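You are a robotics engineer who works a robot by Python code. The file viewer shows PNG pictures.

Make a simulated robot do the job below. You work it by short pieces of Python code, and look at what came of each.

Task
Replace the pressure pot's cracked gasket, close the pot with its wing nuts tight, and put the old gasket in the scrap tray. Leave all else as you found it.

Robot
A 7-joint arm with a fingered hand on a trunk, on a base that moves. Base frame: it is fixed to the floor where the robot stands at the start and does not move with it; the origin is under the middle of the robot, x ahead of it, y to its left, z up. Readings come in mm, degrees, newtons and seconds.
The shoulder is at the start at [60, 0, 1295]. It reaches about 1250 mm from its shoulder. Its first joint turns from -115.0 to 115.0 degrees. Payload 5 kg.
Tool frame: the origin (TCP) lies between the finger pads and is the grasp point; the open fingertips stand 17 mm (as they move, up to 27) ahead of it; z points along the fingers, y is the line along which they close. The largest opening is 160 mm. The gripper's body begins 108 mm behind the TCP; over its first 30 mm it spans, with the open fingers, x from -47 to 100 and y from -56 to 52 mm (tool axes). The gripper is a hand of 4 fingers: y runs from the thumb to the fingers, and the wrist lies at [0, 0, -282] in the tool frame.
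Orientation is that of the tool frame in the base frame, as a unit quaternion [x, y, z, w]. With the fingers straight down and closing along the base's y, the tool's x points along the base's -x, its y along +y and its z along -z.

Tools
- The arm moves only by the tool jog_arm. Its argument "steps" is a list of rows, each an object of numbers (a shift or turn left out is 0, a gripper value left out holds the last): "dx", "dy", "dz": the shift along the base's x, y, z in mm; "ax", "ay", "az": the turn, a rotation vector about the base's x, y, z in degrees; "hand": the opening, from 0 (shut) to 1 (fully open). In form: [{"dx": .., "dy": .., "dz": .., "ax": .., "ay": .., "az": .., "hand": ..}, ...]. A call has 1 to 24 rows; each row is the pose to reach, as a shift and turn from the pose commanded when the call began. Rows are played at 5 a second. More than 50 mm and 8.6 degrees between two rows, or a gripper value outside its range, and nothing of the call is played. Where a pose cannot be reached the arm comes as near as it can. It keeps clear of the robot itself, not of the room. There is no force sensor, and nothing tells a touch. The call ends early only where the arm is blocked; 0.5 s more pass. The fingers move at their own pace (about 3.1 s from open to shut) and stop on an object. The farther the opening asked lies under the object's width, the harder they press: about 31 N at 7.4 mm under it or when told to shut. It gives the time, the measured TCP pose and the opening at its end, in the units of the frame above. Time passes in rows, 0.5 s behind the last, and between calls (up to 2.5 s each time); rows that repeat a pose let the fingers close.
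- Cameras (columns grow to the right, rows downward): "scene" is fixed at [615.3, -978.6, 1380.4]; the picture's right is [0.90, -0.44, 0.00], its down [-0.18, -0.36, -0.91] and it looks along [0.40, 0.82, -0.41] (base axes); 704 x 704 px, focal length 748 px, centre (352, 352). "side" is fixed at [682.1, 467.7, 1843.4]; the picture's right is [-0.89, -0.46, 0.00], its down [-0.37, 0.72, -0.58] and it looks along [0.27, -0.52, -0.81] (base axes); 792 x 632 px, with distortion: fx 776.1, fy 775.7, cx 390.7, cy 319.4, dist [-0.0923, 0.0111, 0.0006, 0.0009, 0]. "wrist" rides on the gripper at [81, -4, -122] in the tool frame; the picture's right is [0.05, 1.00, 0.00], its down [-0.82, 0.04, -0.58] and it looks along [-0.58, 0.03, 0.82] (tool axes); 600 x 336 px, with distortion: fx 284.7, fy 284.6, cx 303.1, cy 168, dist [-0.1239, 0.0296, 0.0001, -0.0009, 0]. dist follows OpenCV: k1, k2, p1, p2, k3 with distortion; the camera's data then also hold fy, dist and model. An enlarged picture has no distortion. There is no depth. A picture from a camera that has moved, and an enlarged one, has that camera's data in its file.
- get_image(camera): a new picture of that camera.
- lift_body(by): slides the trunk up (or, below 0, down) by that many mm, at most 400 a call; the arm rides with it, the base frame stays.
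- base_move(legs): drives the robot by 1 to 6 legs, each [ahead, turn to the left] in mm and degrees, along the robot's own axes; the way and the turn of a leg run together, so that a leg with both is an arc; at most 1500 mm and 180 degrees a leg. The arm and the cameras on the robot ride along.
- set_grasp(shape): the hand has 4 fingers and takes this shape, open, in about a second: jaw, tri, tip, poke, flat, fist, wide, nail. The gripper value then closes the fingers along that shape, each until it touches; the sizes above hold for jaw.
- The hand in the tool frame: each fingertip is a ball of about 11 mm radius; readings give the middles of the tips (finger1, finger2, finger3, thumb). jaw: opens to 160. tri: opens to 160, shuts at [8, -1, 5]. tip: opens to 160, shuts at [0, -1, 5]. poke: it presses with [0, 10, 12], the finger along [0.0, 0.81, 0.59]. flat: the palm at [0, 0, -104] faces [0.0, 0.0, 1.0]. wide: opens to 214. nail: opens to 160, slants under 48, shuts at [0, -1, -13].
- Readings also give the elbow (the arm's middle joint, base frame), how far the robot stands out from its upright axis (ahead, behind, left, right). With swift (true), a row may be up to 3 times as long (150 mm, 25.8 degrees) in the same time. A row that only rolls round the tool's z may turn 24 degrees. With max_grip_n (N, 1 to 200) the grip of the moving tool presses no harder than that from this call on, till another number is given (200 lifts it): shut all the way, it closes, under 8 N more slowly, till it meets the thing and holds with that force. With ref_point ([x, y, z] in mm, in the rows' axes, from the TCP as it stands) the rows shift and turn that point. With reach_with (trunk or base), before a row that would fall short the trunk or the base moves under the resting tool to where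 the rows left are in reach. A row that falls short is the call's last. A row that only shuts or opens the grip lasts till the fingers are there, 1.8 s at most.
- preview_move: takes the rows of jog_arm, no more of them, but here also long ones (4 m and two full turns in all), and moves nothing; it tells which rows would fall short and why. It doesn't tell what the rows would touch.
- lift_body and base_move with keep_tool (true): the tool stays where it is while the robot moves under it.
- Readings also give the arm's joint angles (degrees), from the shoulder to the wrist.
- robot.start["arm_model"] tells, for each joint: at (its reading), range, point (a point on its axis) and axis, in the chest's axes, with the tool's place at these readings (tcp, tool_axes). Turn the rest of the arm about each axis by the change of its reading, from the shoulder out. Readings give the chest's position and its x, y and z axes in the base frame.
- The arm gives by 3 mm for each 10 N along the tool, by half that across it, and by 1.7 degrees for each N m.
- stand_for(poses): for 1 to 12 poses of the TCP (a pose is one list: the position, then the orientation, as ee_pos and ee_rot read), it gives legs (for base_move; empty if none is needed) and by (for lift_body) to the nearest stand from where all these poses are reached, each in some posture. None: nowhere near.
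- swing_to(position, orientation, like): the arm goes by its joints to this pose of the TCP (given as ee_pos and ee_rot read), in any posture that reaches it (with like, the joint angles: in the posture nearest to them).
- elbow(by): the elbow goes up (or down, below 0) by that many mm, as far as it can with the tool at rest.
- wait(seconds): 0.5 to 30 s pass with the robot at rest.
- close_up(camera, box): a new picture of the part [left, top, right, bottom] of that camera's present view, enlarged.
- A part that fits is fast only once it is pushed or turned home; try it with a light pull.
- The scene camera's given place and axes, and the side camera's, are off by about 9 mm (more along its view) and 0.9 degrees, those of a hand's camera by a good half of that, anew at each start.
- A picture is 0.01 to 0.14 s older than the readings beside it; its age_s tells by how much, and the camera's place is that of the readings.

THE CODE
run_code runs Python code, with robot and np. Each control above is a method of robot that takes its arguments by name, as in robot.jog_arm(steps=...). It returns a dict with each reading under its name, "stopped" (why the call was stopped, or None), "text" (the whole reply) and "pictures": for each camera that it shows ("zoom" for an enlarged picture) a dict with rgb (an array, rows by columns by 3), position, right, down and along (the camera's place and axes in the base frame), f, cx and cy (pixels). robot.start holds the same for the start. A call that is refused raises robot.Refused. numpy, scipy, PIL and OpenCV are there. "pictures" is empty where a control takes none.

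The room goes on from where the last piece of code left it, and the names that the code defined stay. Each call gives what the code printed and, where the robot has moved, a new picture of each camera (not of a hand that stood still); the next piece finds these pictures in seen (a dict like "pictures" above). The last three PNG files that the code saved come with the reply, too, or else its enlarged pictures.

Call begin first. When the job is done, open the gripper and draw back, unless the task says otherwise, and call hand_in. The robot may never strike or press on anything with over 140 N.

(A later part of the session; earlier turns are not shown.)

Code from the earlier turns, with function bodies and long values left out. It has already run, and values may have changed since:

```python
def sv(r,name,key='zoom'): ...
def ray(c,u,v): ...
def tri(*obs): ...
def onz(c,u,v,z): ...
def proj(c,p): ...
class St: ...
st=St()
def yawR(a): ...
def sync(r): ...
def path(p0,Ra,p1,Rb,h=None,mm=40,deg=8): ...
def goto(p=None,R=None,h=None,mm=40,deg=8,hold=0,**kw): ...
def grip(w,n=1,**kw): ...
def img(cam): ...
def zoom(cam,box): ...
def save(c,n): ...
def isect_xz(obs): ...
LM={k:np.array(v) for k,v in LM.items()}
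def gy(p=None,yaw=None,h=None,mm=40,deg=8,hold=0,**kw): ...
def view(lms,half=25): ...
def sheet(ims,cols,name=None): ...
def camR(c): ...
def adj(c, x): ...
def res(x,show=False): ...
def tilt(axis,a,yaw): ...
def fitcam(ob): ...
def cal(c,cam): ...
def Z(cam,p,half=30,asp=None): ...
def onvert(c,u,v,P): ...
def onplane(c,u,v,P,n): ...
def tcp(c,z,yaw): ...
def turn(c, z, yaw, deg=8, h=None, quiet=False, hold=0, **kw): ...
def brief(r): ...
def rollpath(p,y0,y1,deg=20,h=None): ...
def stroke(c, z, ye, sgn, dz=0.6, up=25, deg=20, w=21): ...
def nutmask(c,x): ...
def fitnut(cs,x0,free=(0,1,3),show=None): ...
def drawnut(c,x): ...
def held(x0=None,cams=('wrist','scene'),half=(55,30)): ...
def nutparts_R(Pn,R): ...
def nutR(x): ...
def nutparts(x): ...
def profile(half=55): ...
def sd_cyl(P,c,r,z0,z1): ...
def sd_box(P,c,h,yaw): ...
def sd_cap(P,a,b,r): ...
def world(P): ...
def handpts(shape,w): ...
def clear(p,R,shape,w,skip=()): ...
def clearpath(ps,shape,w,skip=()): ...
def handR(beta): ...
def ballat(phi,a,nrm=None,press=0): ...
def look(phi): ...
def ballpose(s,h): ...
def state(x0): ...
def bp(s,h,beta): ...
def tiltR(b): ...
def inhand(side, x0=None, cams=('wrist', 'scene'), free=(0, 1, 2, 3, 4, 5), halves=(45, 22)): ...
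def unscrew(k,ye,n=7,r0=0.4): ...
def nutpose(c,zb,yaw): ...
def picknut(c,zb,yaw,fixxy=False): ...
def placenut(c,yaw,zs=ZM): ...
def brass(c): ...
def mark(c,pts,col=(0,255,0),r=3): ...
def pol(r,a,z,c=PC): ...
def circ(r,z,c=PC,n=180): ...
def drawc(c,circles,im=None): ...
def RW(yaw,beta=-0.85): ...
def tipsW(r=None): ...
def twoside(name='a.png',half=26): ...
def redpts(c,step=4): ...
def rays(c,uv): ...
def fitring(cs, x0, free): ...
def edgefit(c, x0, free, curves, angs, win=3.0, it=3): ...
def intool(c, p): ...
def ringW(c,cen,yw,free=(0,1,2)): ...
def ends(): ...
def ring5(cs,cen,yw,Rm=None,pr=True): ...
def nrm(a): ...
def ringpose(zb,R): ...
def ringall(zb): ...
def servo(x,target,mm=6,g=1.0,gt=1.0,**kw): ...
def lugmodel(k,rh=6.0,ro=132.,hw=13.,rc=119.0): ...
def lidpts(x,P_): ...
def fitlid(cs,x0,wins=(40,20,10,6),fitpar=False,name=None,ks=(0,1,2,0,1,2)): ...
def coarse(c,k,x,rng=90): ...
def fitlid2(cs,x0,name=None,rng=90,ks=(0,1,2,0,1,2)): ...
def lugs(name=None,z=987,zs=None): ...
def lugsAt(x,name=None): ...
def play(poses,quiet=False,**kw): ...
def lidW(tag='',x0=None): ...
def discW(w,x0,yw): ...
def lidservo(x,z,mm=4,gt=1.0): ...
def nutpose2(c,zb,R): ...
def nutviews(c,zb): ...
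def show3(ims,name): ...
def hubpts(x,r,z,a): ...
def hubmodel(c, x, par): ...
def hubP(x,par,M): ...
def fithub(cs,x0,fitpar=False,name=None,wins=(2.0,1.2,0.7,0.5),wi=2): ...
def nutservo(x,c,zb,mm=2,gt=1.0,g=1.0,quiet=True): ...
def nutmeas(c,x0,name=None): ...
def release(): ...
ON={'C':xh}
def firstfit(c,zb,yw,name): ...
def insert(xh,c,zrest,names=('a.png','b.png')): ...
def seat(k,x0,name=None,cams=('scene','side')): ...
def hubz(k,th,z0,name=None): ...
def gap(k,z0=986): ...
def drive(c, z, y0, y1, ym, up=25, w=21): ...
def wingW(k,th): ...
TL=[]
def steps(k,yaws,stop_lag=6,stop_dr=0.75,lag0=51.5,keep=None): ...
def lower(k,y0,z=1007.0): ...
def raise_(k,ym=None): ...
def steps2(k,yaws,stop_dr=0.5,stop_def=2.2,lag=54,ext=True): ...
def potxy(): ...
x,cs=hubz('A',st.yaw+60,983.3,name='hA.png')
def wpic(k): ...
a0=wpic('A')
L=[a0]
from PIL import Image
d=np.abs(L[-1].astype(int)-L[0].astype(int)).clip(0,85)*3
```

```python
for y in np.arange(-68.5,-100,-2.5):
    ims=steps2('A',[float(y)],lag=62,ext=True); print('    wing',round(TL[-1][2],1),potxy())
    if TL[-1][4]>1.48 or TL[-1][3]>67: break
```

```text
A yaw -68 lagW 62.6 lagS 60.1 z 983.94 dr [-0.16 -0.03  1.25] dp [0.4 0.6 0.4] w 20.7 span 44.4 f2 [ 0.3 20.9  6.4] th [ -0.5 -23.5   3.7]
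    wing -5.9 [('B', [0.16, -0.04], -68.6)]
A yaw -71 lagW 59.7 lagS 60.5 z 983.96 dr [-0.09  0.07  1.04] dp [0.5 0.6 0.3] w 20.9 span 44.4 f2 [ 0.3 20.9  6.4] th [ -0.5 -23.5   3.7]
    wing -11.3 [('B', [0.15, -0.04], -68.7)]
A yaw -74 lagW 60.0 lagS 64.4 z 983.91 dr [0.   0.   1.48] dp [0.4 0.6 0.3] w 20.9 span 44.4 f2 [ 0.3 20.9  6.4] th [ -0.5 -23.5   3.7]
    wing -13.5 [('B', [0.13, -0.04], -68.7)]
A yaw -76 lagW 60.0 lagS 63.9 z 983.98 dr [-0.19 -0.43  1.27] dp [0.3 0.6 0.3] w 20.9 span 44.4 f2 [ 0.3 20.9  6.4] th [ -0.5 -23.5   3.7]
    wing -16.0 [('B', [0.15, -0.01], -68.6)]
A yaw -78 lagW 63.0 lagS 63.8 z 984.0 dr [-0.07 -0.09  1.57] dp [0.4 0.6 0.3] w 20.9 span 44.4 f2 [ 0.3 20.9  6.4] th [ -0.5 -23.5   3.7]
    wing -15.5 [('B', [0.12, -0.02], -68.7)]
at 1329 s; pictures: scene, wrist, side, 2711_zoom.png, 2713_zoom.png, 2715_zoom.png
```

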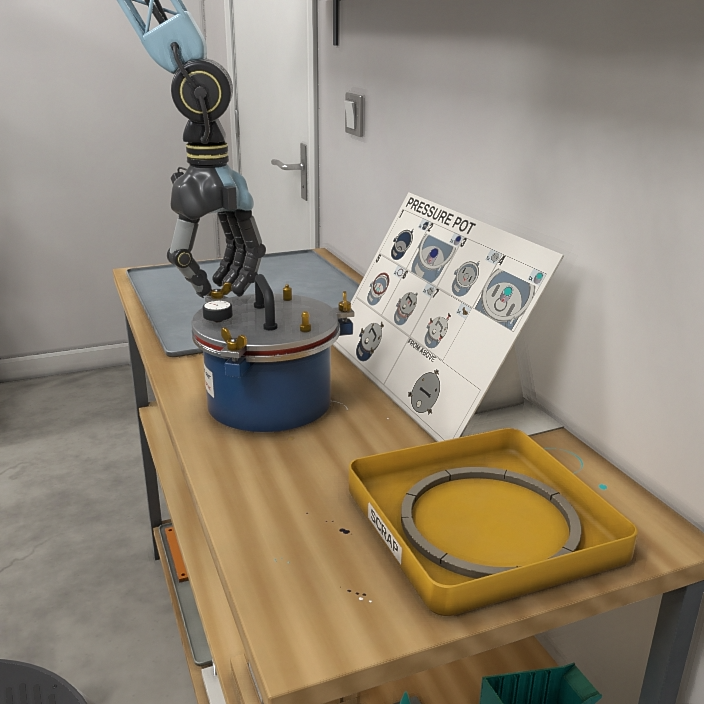

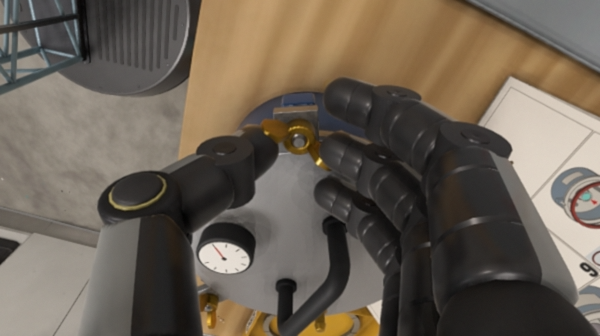

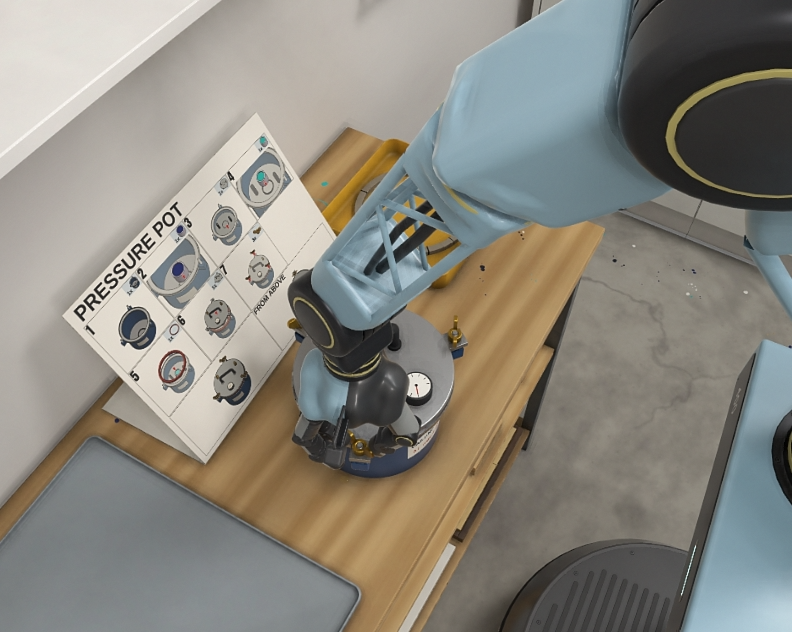

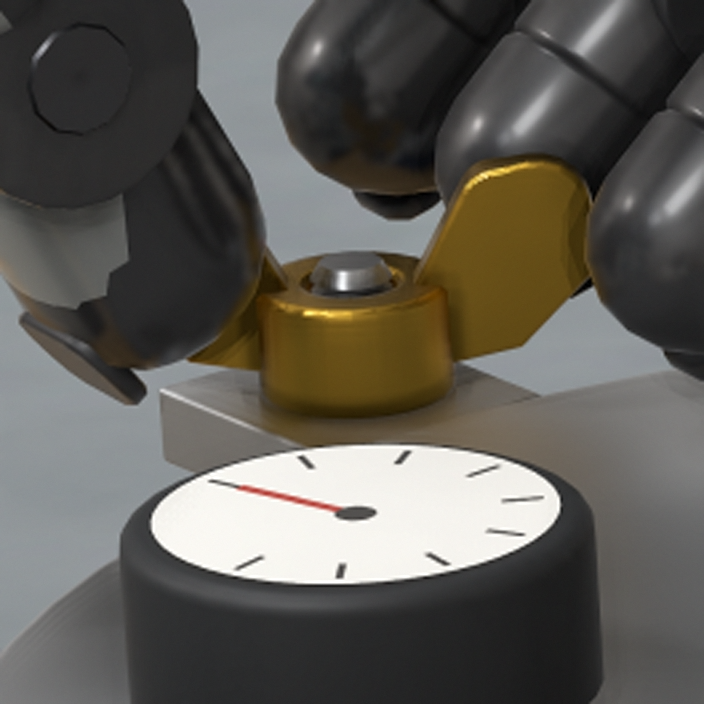

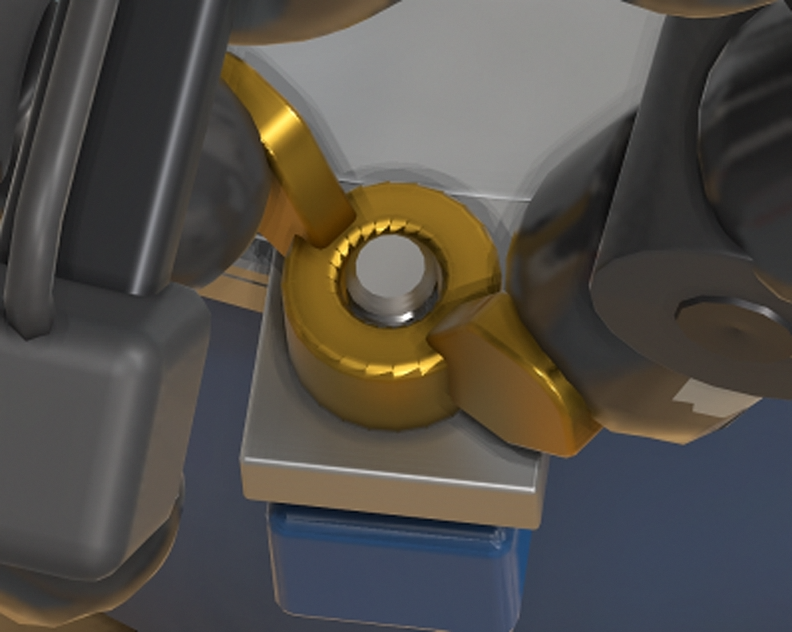

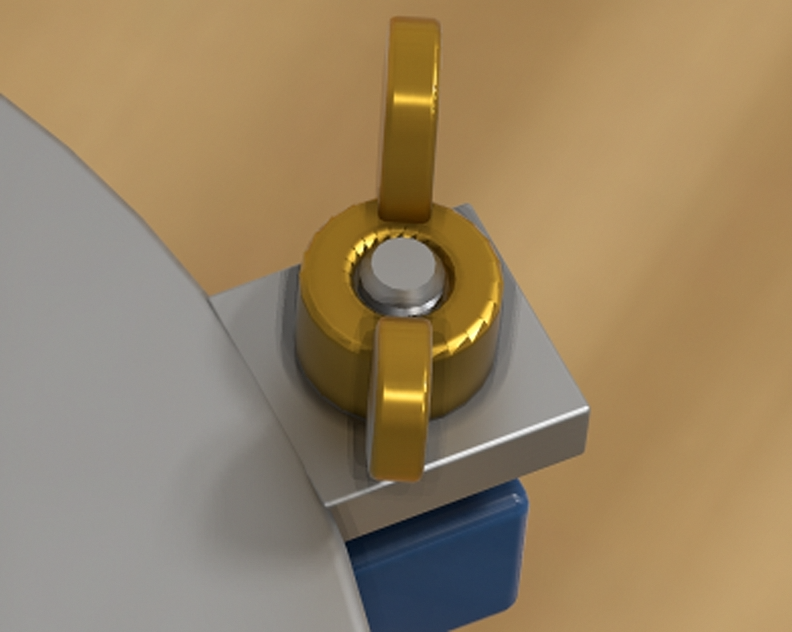

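```python
raise_('A')
gy(np.r_[LM['A'][:2],1068],mm=20,quiet=True)
gy(None,42,deg=20,quiet=True)
gy(np.r_[LM['C'][:2],1068],mm=30,quiet=True,hold=1)
x,cs=hubz('A',-15,983.5,name='hA.png'); print('A',np.round(x,2))
lower('C',42,1006.4)
TL.append(('-',0,0,0,0))
WTH={'B':-69,'A':-15}
print(potxy())
ims=steps2('C',[14,6,0,-6,-12,-18,-24,-29,-34,-38,-42],stop_def=4.5,stop_dr=1.0,lag=59,ext=False); print(potxy())
```

```text
A [909.62 110.41 983.88 -14.72   0.     0.  ]
[('B', [0.13, -0.02], -68.7), ('A', [0.86, -0.4], -15.1)]
C yaw 14 lagW 57.5 lagS -14.0 z 0.0 dr [ 0.13 -0.1  -0.22] dp [0.3 1.5 0.5] w 21.3 span 44.6 f2 [-0.2 20.9  7.5] th [  0.2 -23.7   3.8]
C yaw 6 lagW 61.4 lagS -6.0 z 0.0 dr [ 0.12 -0.11  0.31] dp [0.5 1.2 0.2] w 22.1 span 45.5 f2 [ 0.2 21.7  6.1] th [ -0.1 -23.8   4.1]
C yaw 0 lagW 62.5 lagS 0.0 z 0.0 dr [ 0.   -0.11  0.57] dp [0.7 1.2 0.7] w 20.9 span 45.2 f2 [ 1.2 21.6  7.6] th [ -0.6 -23.6   5.9]
C yaw -6 lagW 62.5 lagS 6.0 z 0.0 dr [0.01 0.11 0.73] dp [0.7 1.1 0.6] w 21.1 span 45.2 f2 [ 1.2 21.6  7.6] th [ -0.6 -23.6   5.9]
C yaw -12 lagW 65.7 lagS 12.0 z 0.0 dr [0.   0.   0.64] dp [0.8 1.1 0.3] w 22.7 span 45.0 f2 [ 1.2 21.6  7.6] th [  0.3 -23.4   3.7]
C yaw -18 lagW 67.5 lagS 18.0 z 0.0 dr [0.   0.   0.75] dp [2.4 0.9 1.4] w 20.6 span 45.0 f2 [ 1.2 21.6  7.6] th [  0.3 -23.4   3.7]
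C yaw -24 lagW 65.1 lagS 24.0 z 0.0 dr [0.   0.   0.57] dp [2.5 1.  1.3] w 21.2 span 45.9 f2 [ 0.4 22.5  5.2] th [  0.3 -23.4   3.7]
C yaw -29 lagW 65.0 lagS 29.0 z 0.0 dr [-0.11 -0.44  0.65] dp [2.4 0.9 0.9] w 22.5 span 45.9 f2 [ 0.4 22.5  5.2] th [  0.3 -23.4   3.7]
C yaw -34 lagW 64.5 lagS 34.0 z 0.0 dr [-0.24 -0.4   0.65] dp [2.4 0.8 1.1] w 21.4 span 45.9 f2 [ 0.4 22.5  5.2] th [  0.3 -23.4   3.7]
C yaw -38 lagW 64.4 lagS 38.0 z 0.0 dr [-0.11 -0.33  0.91] dp [2.4 0.6 1.2] w 21.1 span 45.9 f2 [ 0.4 22.5  5.2] th [  0.3 -23.4   3.7]
C yaw -42 lagW 64.5 lagS 42.0 z 0.0 dr [-0.23 -0.28  0.67] dp [2.3 0.5 1.2] w 20.9 span 45.0 f2 [-0.2 22.1  7.8] th [ -0.6 -22.9   3.9]
[('B', [0.11, 0.02], -68.6), ('A', [0.96, 0.09], -16.5)]
at 1346 s; pictures: scene, wrist, side, hA.png
```

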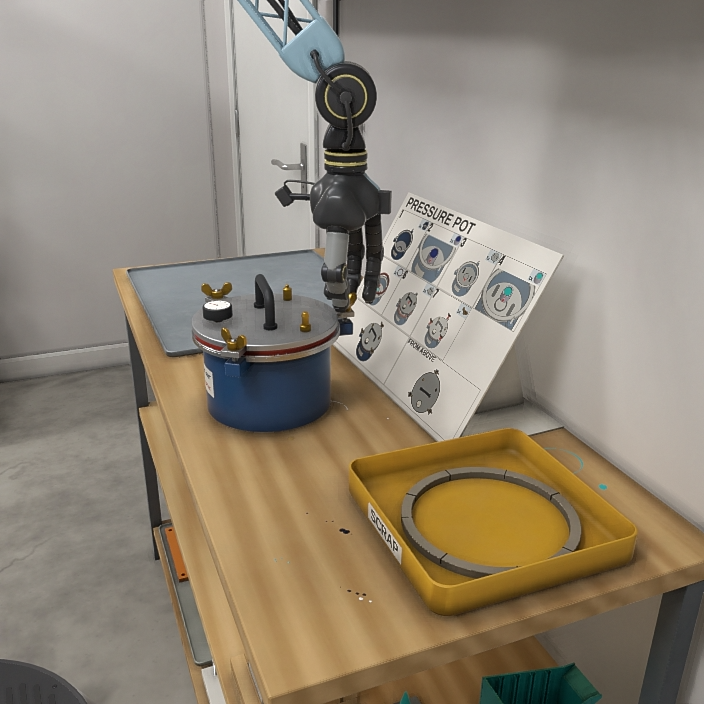

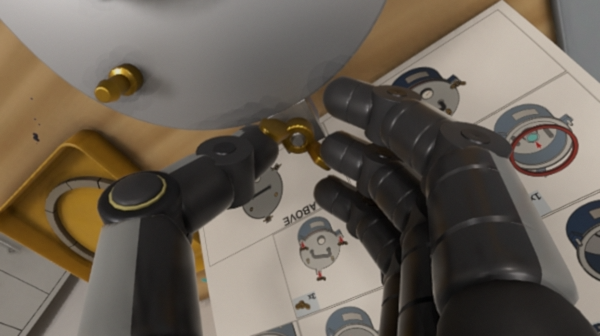

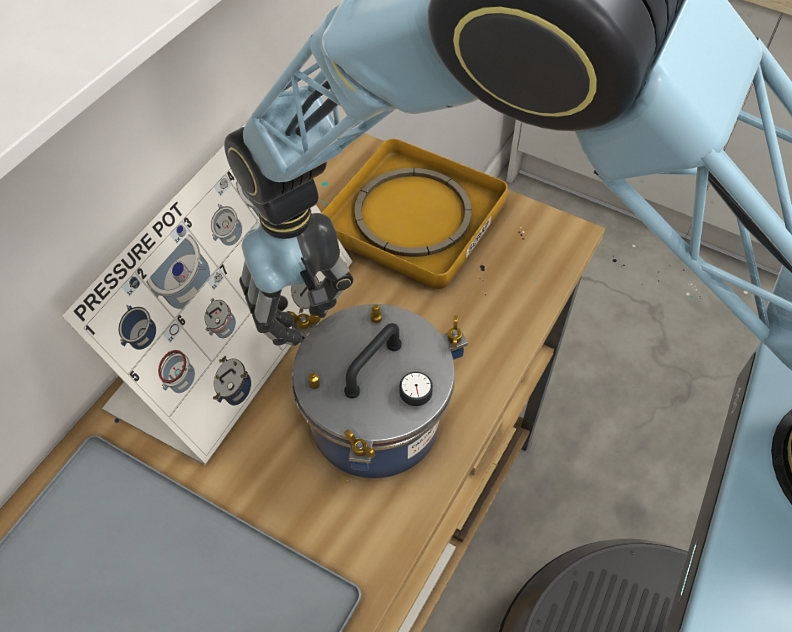

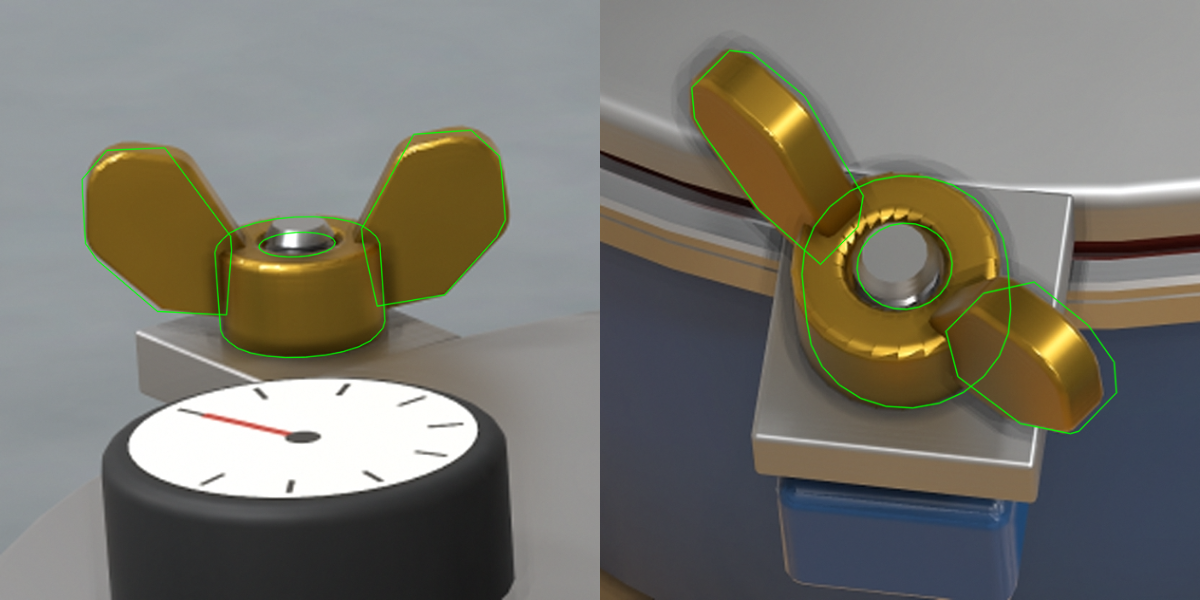

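```python
for y in np.arange(-45,-100,-3):
    ims=steps2('C',[float(y)],lag=63,ext=True); print('    wing',round(TL[-1][2],1),potxy())
    if TL[-1][4]>1.48 or TL[-1][3]>70: break
```

```text
C yaw -45 lagW 64.9 lagS 61.9 z 983.62 dr [-0.13 -0.32  0.95] dp [2.3 0.4 1.2] w 21.1 span 47.3 f2 [-0.2 22.1  6.4] th [  0.5 -25.2   5.2]
    wing 19.9 [('B', [0.11, 0.02], -68.7), ('A', [0.97, 0.09], -16.5)]
C yaw -48 lagW 64.9 lagS 61.9 z 983.57 dr [-0.04 -0.36  0.97] dp [ 1.4  0.2 -0.1] w 21.1 span 44.7 f2 [-0.2 22.1  6.4] th [  0.1 -22.6   4.8]
    wing 16.9 [('B', [0.1, 0.04], -68.7), ('A', [0.87, -0.37], -15.1)]
C yaw -51 lagW 64.8 lagS 62.2 z 983.57 dr [-0.15 -0.31  0.84] dp [ 1.4  0.1 -0.2] w 21.1 span 44.7 f2 [-0.2 22.1  6.4] th [  0.1 -22.6   4.8]
    wing 13.8 [('B', [0.08, 0.02], -68.7), ('A', [0.97, 0.09], -16.5)]
C yaw -54 lagW 64.7 lagS 62.0 z 983.54 dr [-0.   -0.26  1.02] dp [ 1.4  0.2 -0.3] w 21.6 span 44.7 f2 [-0.2 22.1  6.4] th [  0.1 -22.6   4.8]
    wing 10.7 [('B', [0.08, 0.03], -68.7), ('A', [0.91, -0.35], -15.1)]
C yaw -57 lagW 64.5 lagS 62.1 z 983.56 dr [-0.16 -0.3   1.21] dp [ 1.5  0.1 -0.3] w 21.4 span 44.5 f2 [ 0.1 20.3  5.6] th [ -0.2 -24.2   4.1]
    wing 7.5 [('B', [0.08, 0.04], -68.7), ('A', [0.97, 0.12], -16.5)]
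C yaw -60 lagW 65.1 lagS 61.9 z 983.54 dr [-0.17 -0.3   1.08] dp [ 1.5  0.1 -0.3] w 21.3 span 44.5 f2 [ 0.1 20.3  5.6] th [ -0.2 -24.2   4.1]
    wing 5.1 [('B', [0.08, 0.05], -68.7), ('A', [0.9, -0.37], -15.1)]
C yaw -63 lagW 66.0 lagS 63.2 z 983.55 dr [-0.12 -0.2   1.66] dp [ 1.5 -0.  -0.2] w 21.3 span 46.7 f2 [ 0.8 22.5  5.6] th [ -0.2 -24.2   4.1]
    wing 3.0 [('B', [0.06, 0.08], -68.7), ('A', [0.91, -0.37], -15.1)]
at 1351 s; pictures: scene, wrist, side, 2842_zoom.png, 2844_zoom.png, 2846_zoom.png
```

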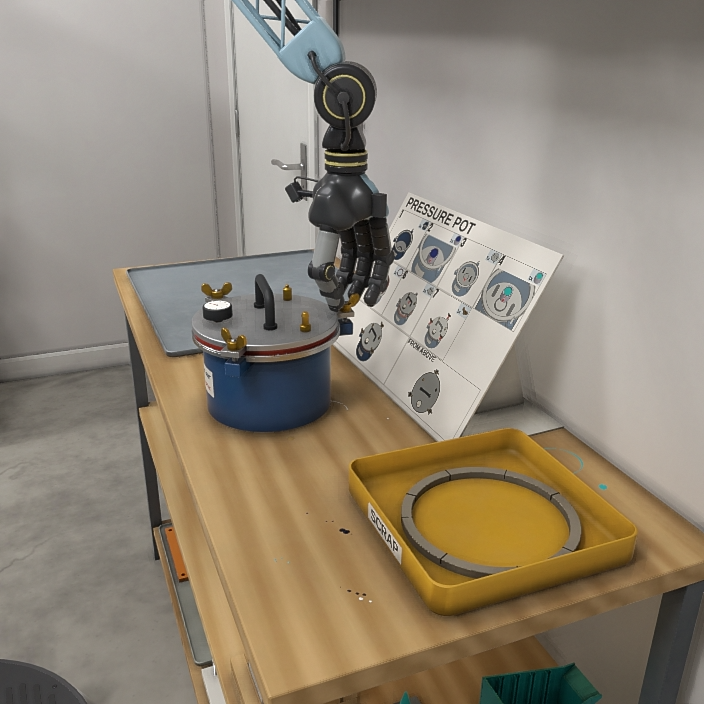

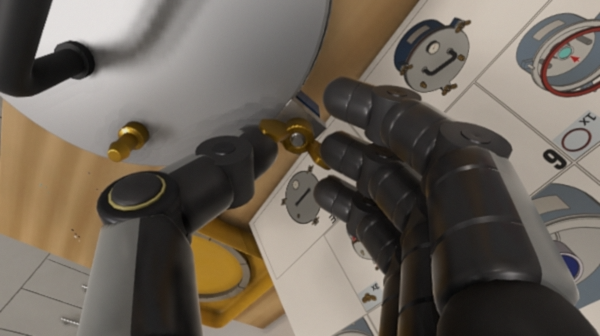

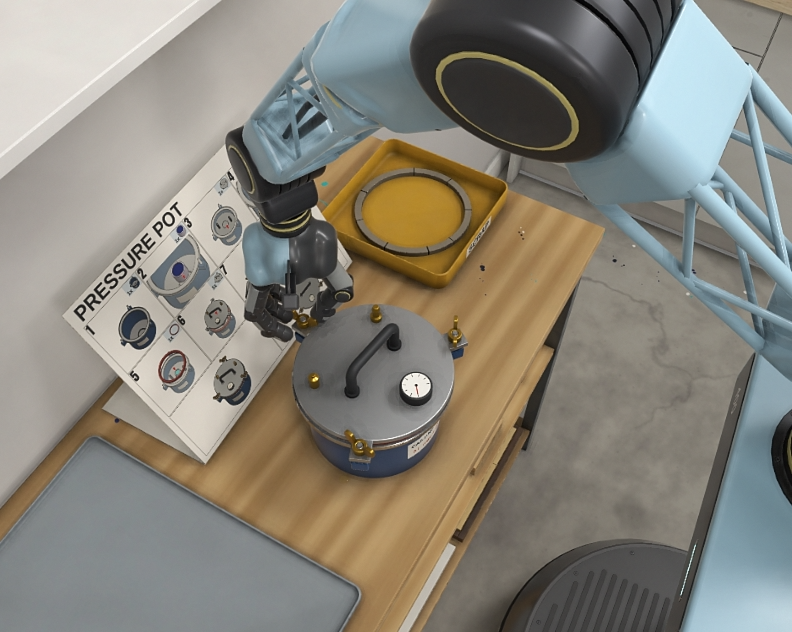

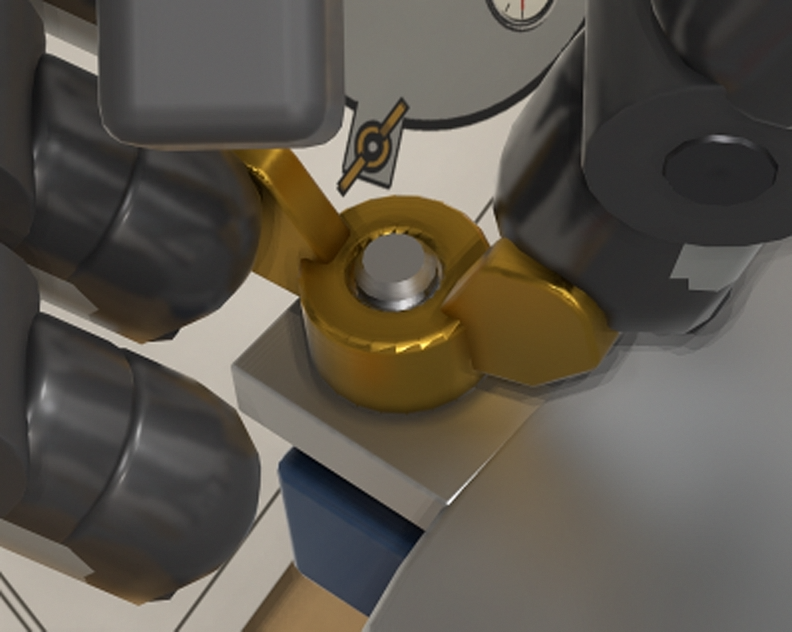

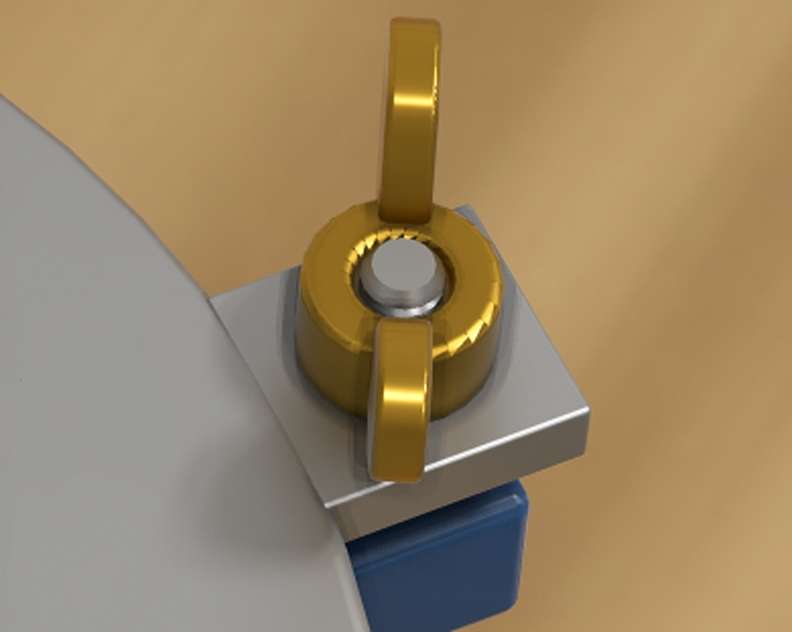

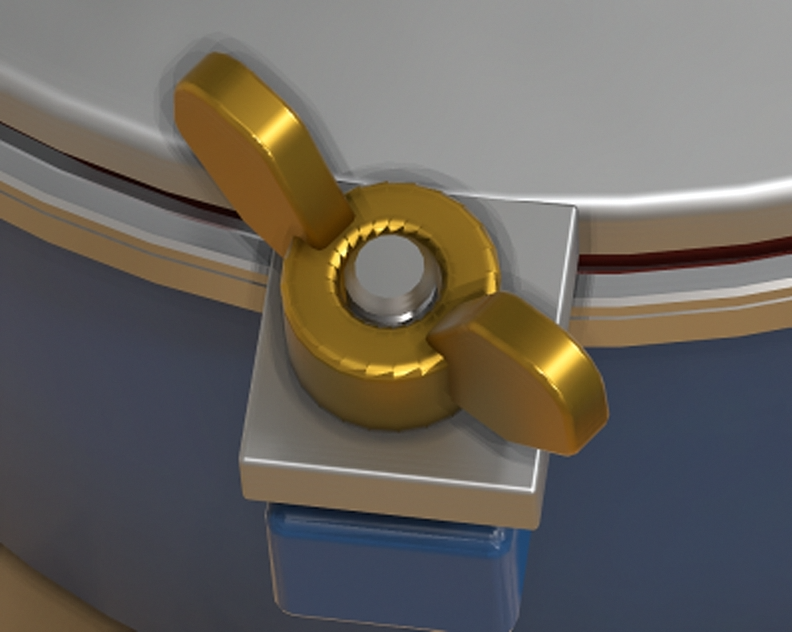

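```python
ims=steps2('C',[-64.5],lag=64.5,ext=True); print('    wing',round(TL[-1][2],1),potxy())
```

```text
C yaw -64 lagW 67.8 lagS 64.6 z 983.56 dr [-0.06 -0.1   2.08] dp [ 1.6  0.1 -0.2] w 21.6 span 46.7 f2 [ 0.8 22.5  5.6] th [ -0.2 -24.2   4.1]
    wing 3.3 [('B', [0.05, 0.08], -68.7), ('A', [0.93, -0.34], -15.1)]
at 1351 s; pictures: scene, wrist, side, 2854_zoom.png, 2856_zoom.png, 2858_zoom.png
```

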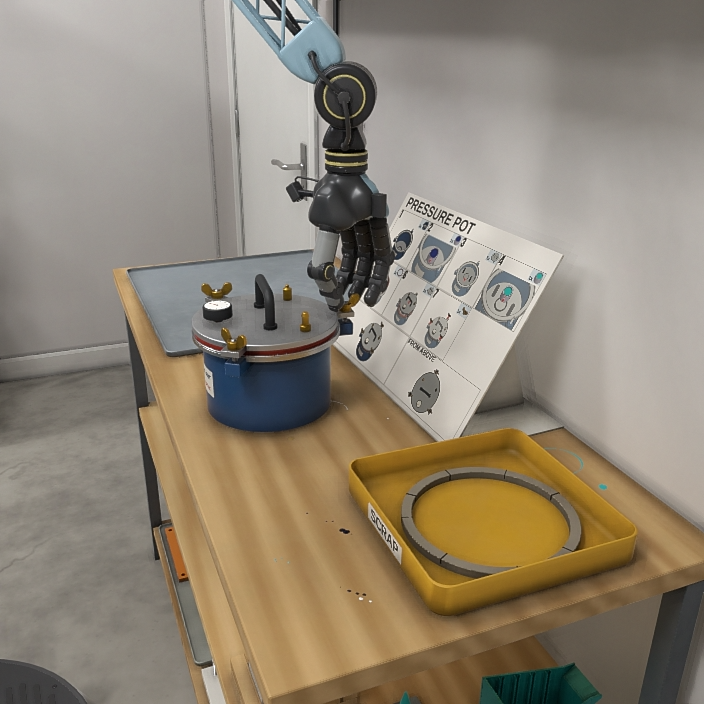

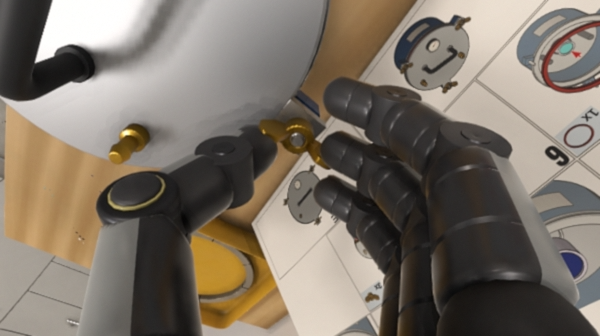

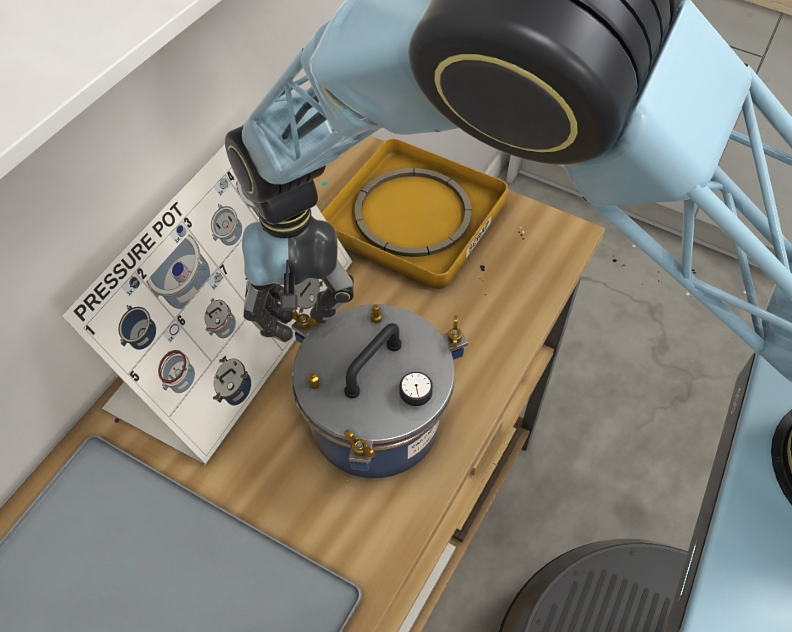

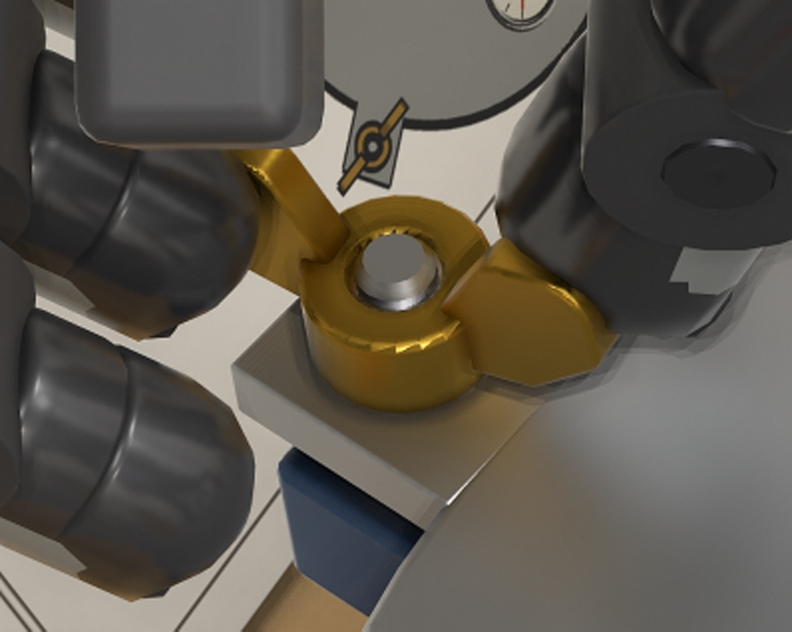

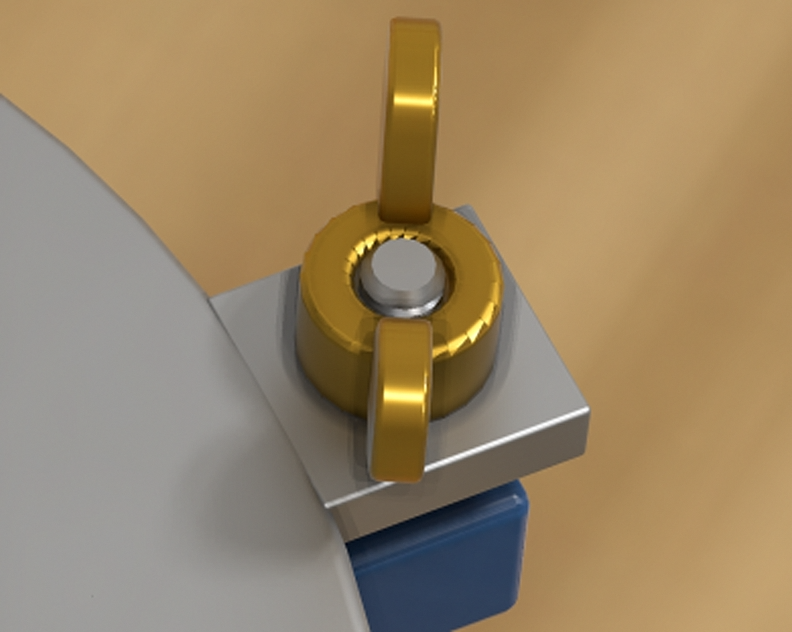

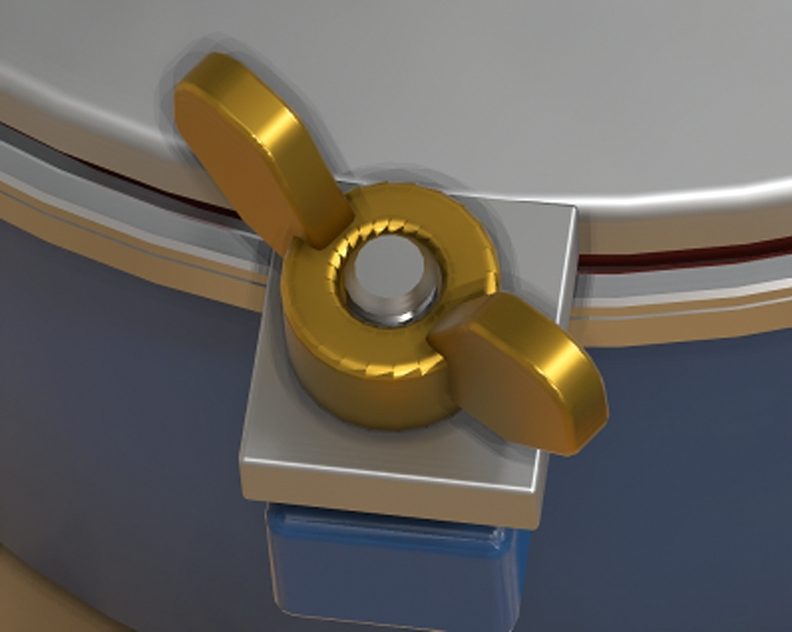

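```python
raise_('C')
gy(np.r_[LM['C'][:2],1068],mm=20,quiet=True)
gy(None,-36,deg=20,quiet=True)
gy(np.r_[LM['A'][:2]+np.array([0.6,0.3]),1068],mm=30,quiet=True,hold=1)
x,cs=hubz('C',0,983.5,name='hC.png'); print('C',np.round(x,2))
LM['A']=np.array(LM['A'],float); LM['A'][:2]+=np.array([0.6,0.3])
lower('A',-36,1006.4)
TL.append(('-',0,0,0,0))
WTH={'B':-69}
for y in [-62,-68,-72,-75,-77,-79,-81,-83,-85,-87]:
    ims=steps2('A',[float(y)],lag=min(63,-15-y),ext=True); print('    wingS',potxy())
    if TL[-1][4]>1.8 or TL[-1][3]>69: break
```

```text
C [1067.82  -22.05  983.23    1.32    0.      0.  ]
A yaw -62 lagW 46.6 lagS 48.0 z 983.76 dr [-0.06 -0.1  -0.42] dp [1.8 0.6 0.6] w 20.8 span 44.1 f2 [-0.3 20.6  6. ] th [ -0.6 -23.5   4.6]
    wingS [('B', [0.06, 0.07], -68.7)]
A yaw -68 lagW 51.9 lagS 50.0 z 983.88 dr [-0.06 -0.09 -0.24] dp [1.8 0.7 0.5] w 21.0 span 44.2 f2 [-0.3 20.6  6. ] th [  0.  -23.6   3.8]
    wingS [('B', [0.04, 0.07], -68.7)]
A yaw -72 lagW 54.7 lagS 58.2 z 983.91 dr [-0.16 -0.03 -0.02] dp [1.6 0.8 0.5] w 21.5 span 44.2 f2 [-0.3 20.6  6. ] th [  0.  -23.6   3.8]
    wingS [('B', [0.04, 0.07], -68.7)]
A yaw -75 lagW 56.5 lagS 60.9 z 983.96 dr [-0.16 -0.02  0.27] dp [1.5 0.6 0.6] w 21.4 span 45.3 f2 [ 0.  21.7  6.9] th [  0.  -23.6   3.8]
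    wingS [('B', [0.04, 0.06], -68.8)]
A yaw -77 lagW 59.0 lagS 62.6 z 983.96 dr [0.   0.   0.49] dp [1.4 0.5 0.4] w 22.3 span 45.2 f2 [-0.2 21.6  6. ] th [  0.  -23.6   3.8]
    wingS [('B', [0.05, 0.08], -68.7)]
A yaw -79 lagW 61.0 lagS 64.4 z 983.94 dr [-0.18  0.15  1.34] dp [1.4 0.4 0.6] w 21.9 span 45.2 f2 [-0.2 21.6  6. ] th [  0.  -23.6   3.8]
    wingS [('B', [0.04, 0.09], -68.7)]
A yaw -81 lagW 63.8 lagS 65.0 z 983.96 dr [0.   0.   1.39] dp [1.6 0.4 0.9] w 21.4 span 45.0 f2 [ 0.5 21.4  7.3] th [ -0.4 -23.6   5.2]
    wingS [('B', [0.01, 0.1], -68.7)]
A yaw -83 lagW 61.2 lagS 64.9 z 983.97 dr [-0.09  0.08  1.6 ] dp [0.9 0.3 0.6] w 21.6 span 46.3 f2 [ 0.2 22.6  6.5] th [  0.3 -23.7   3.8]
    wingS [('B', [0.02, 0.11], -68.7)]
A yaw -85 lagW 64.0 lagS 65.0 z 984.02 dr [-0.16 -0.01  1.49] dp [1.  0.3 0.5] w 21.5 span 45.4 f2 [ 0.  21.7  6.9] th [  0.3 -23.7   3.8]
    wingS [('B', [-0.01, 0.12], -68.8)]
A yaw -87 lagW 63.9 lagS 64.7 z 984.01 dr [-0.16 -0.    1.62] dp [1.2 0.3 0.7] w 21.2 span 45.4 f2 [ 0.  21.7  6.9] th [  0.3 -23.7   3.8]
    wingS [('B', [-0.0, 0.14], -68.8)]
at 1366 s; pictures: scene, wrist, side, hC.png
```

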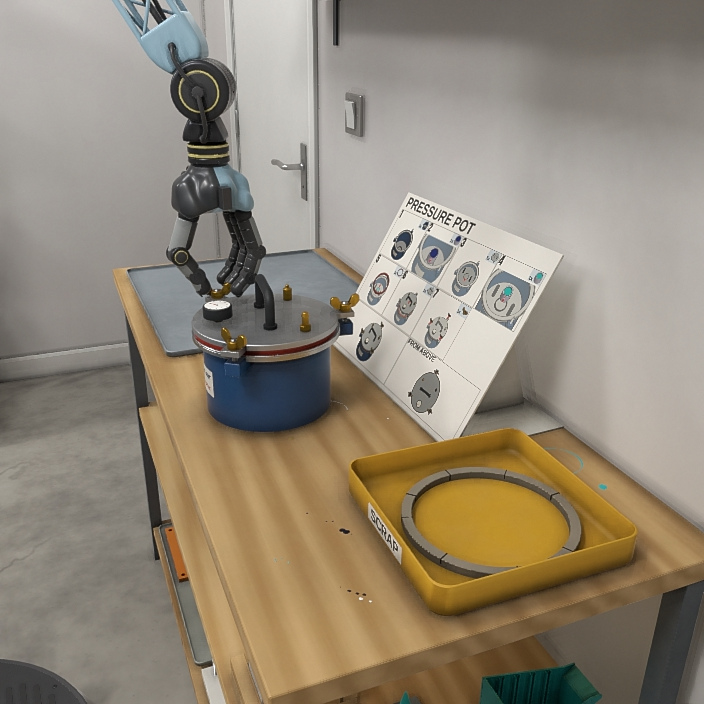

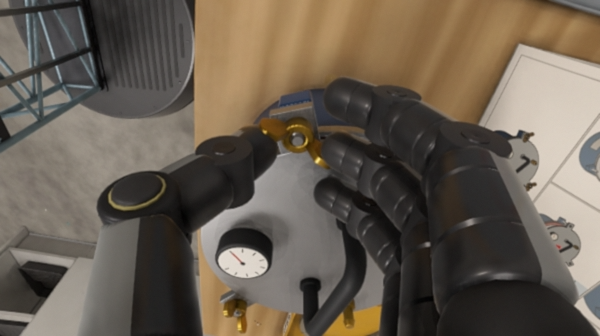

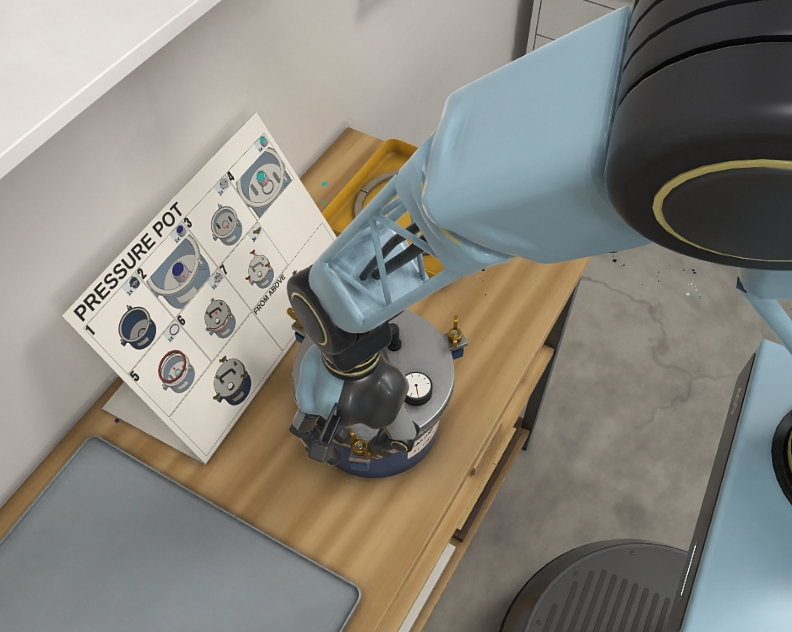

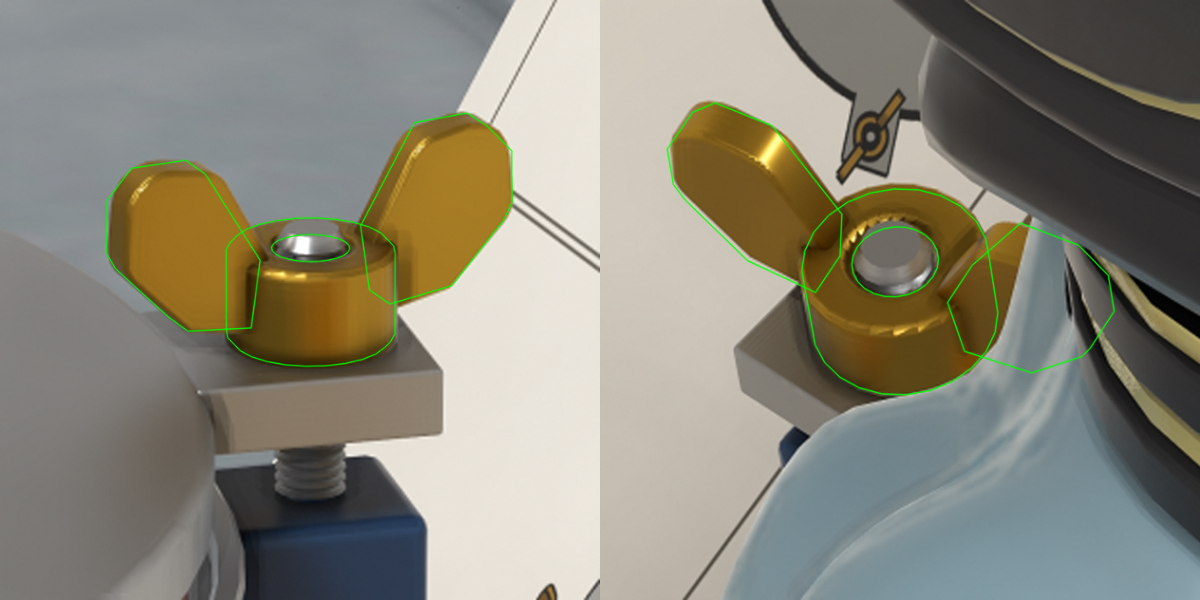

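```python
for y in np.arange(-89,-120,-2):
    ims=steps2('A',[float(y)],lag=64.5,ext=True); print('    ',potxy())
    if TL[-1][4]>2.0 or TL[-1][3]>70: break
```

```text
A yaw -89 lagW 64.7 lagS 64.1 z 984.0 dr [-0.16 -0.    1.59] dp [1.1 0.3 0.5] w 21.4 span 45.4 f2 [ 0.  21.7  6.9] th [  0.3 -23.7   3.8]
     [('B', [-0.02, 0.16], -68.8)]
A yaw -91 lagW 64.3 lagS 64.1 z 984.03 dr [-0.16  0.    1.81] dp [1.1 0.3 0.5] w 21.3 span 45.4 f2 [ 0.  21.7  6.9] th [  0.3 -23.7   3.8]
     [('B', [-0.03, 0.16], -68.8)]
A yaw -93 lagW 65.1 lagS 60.7 z 983.92 dr [-0.16  0.    1.7 ] dp [1.1 0.2 0.5] w 21.4 span 45.4 f2 [ 0.  21.7  6.9] th [  0.3 -23.7   3.8]
     [('B', [-0.04, 0.18], -68.8)]
A yaw -95 lagW 64.9 lagS 57.9 z 983.84 dr [-0.16  0.01  1.92] dp [1.  0.2 0.5] w 21.6 span 45.4 f2 [ 0.  21.7  6.9] th [  0.3 -23.7   3.8]
     [('B', [-0.03, 0.2], -68.7)]
A yaw -97 lagW 64.0 lagS 58.4 z 983.91 dr [-0.09 -0.08  1.65] dp [0.9 0.2 0.4] w 21.6 span 46.5 f2 [-0.5 22.8  5.8] th [  0.3 -23.7   3.8]
     [('B', [-0.04, 0.2], -68.7)]
A yaw -99 lagW 65.8 lagS 59.6 z 983.96 dr [-0.09 -0.07  2.11] dp [0.9 0.2 0.4] w 21.7 span 46.5 f2 [-0.5 22.8  5.8] th [  0.3 -23.7   3.8]
     [('B', [-0.05, 0.21], -68.8)]
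at 1370 s; pictures: scene, wrist, side, 3011_zoom.png, 3013_zoom.png, 3015_zoom.png
```

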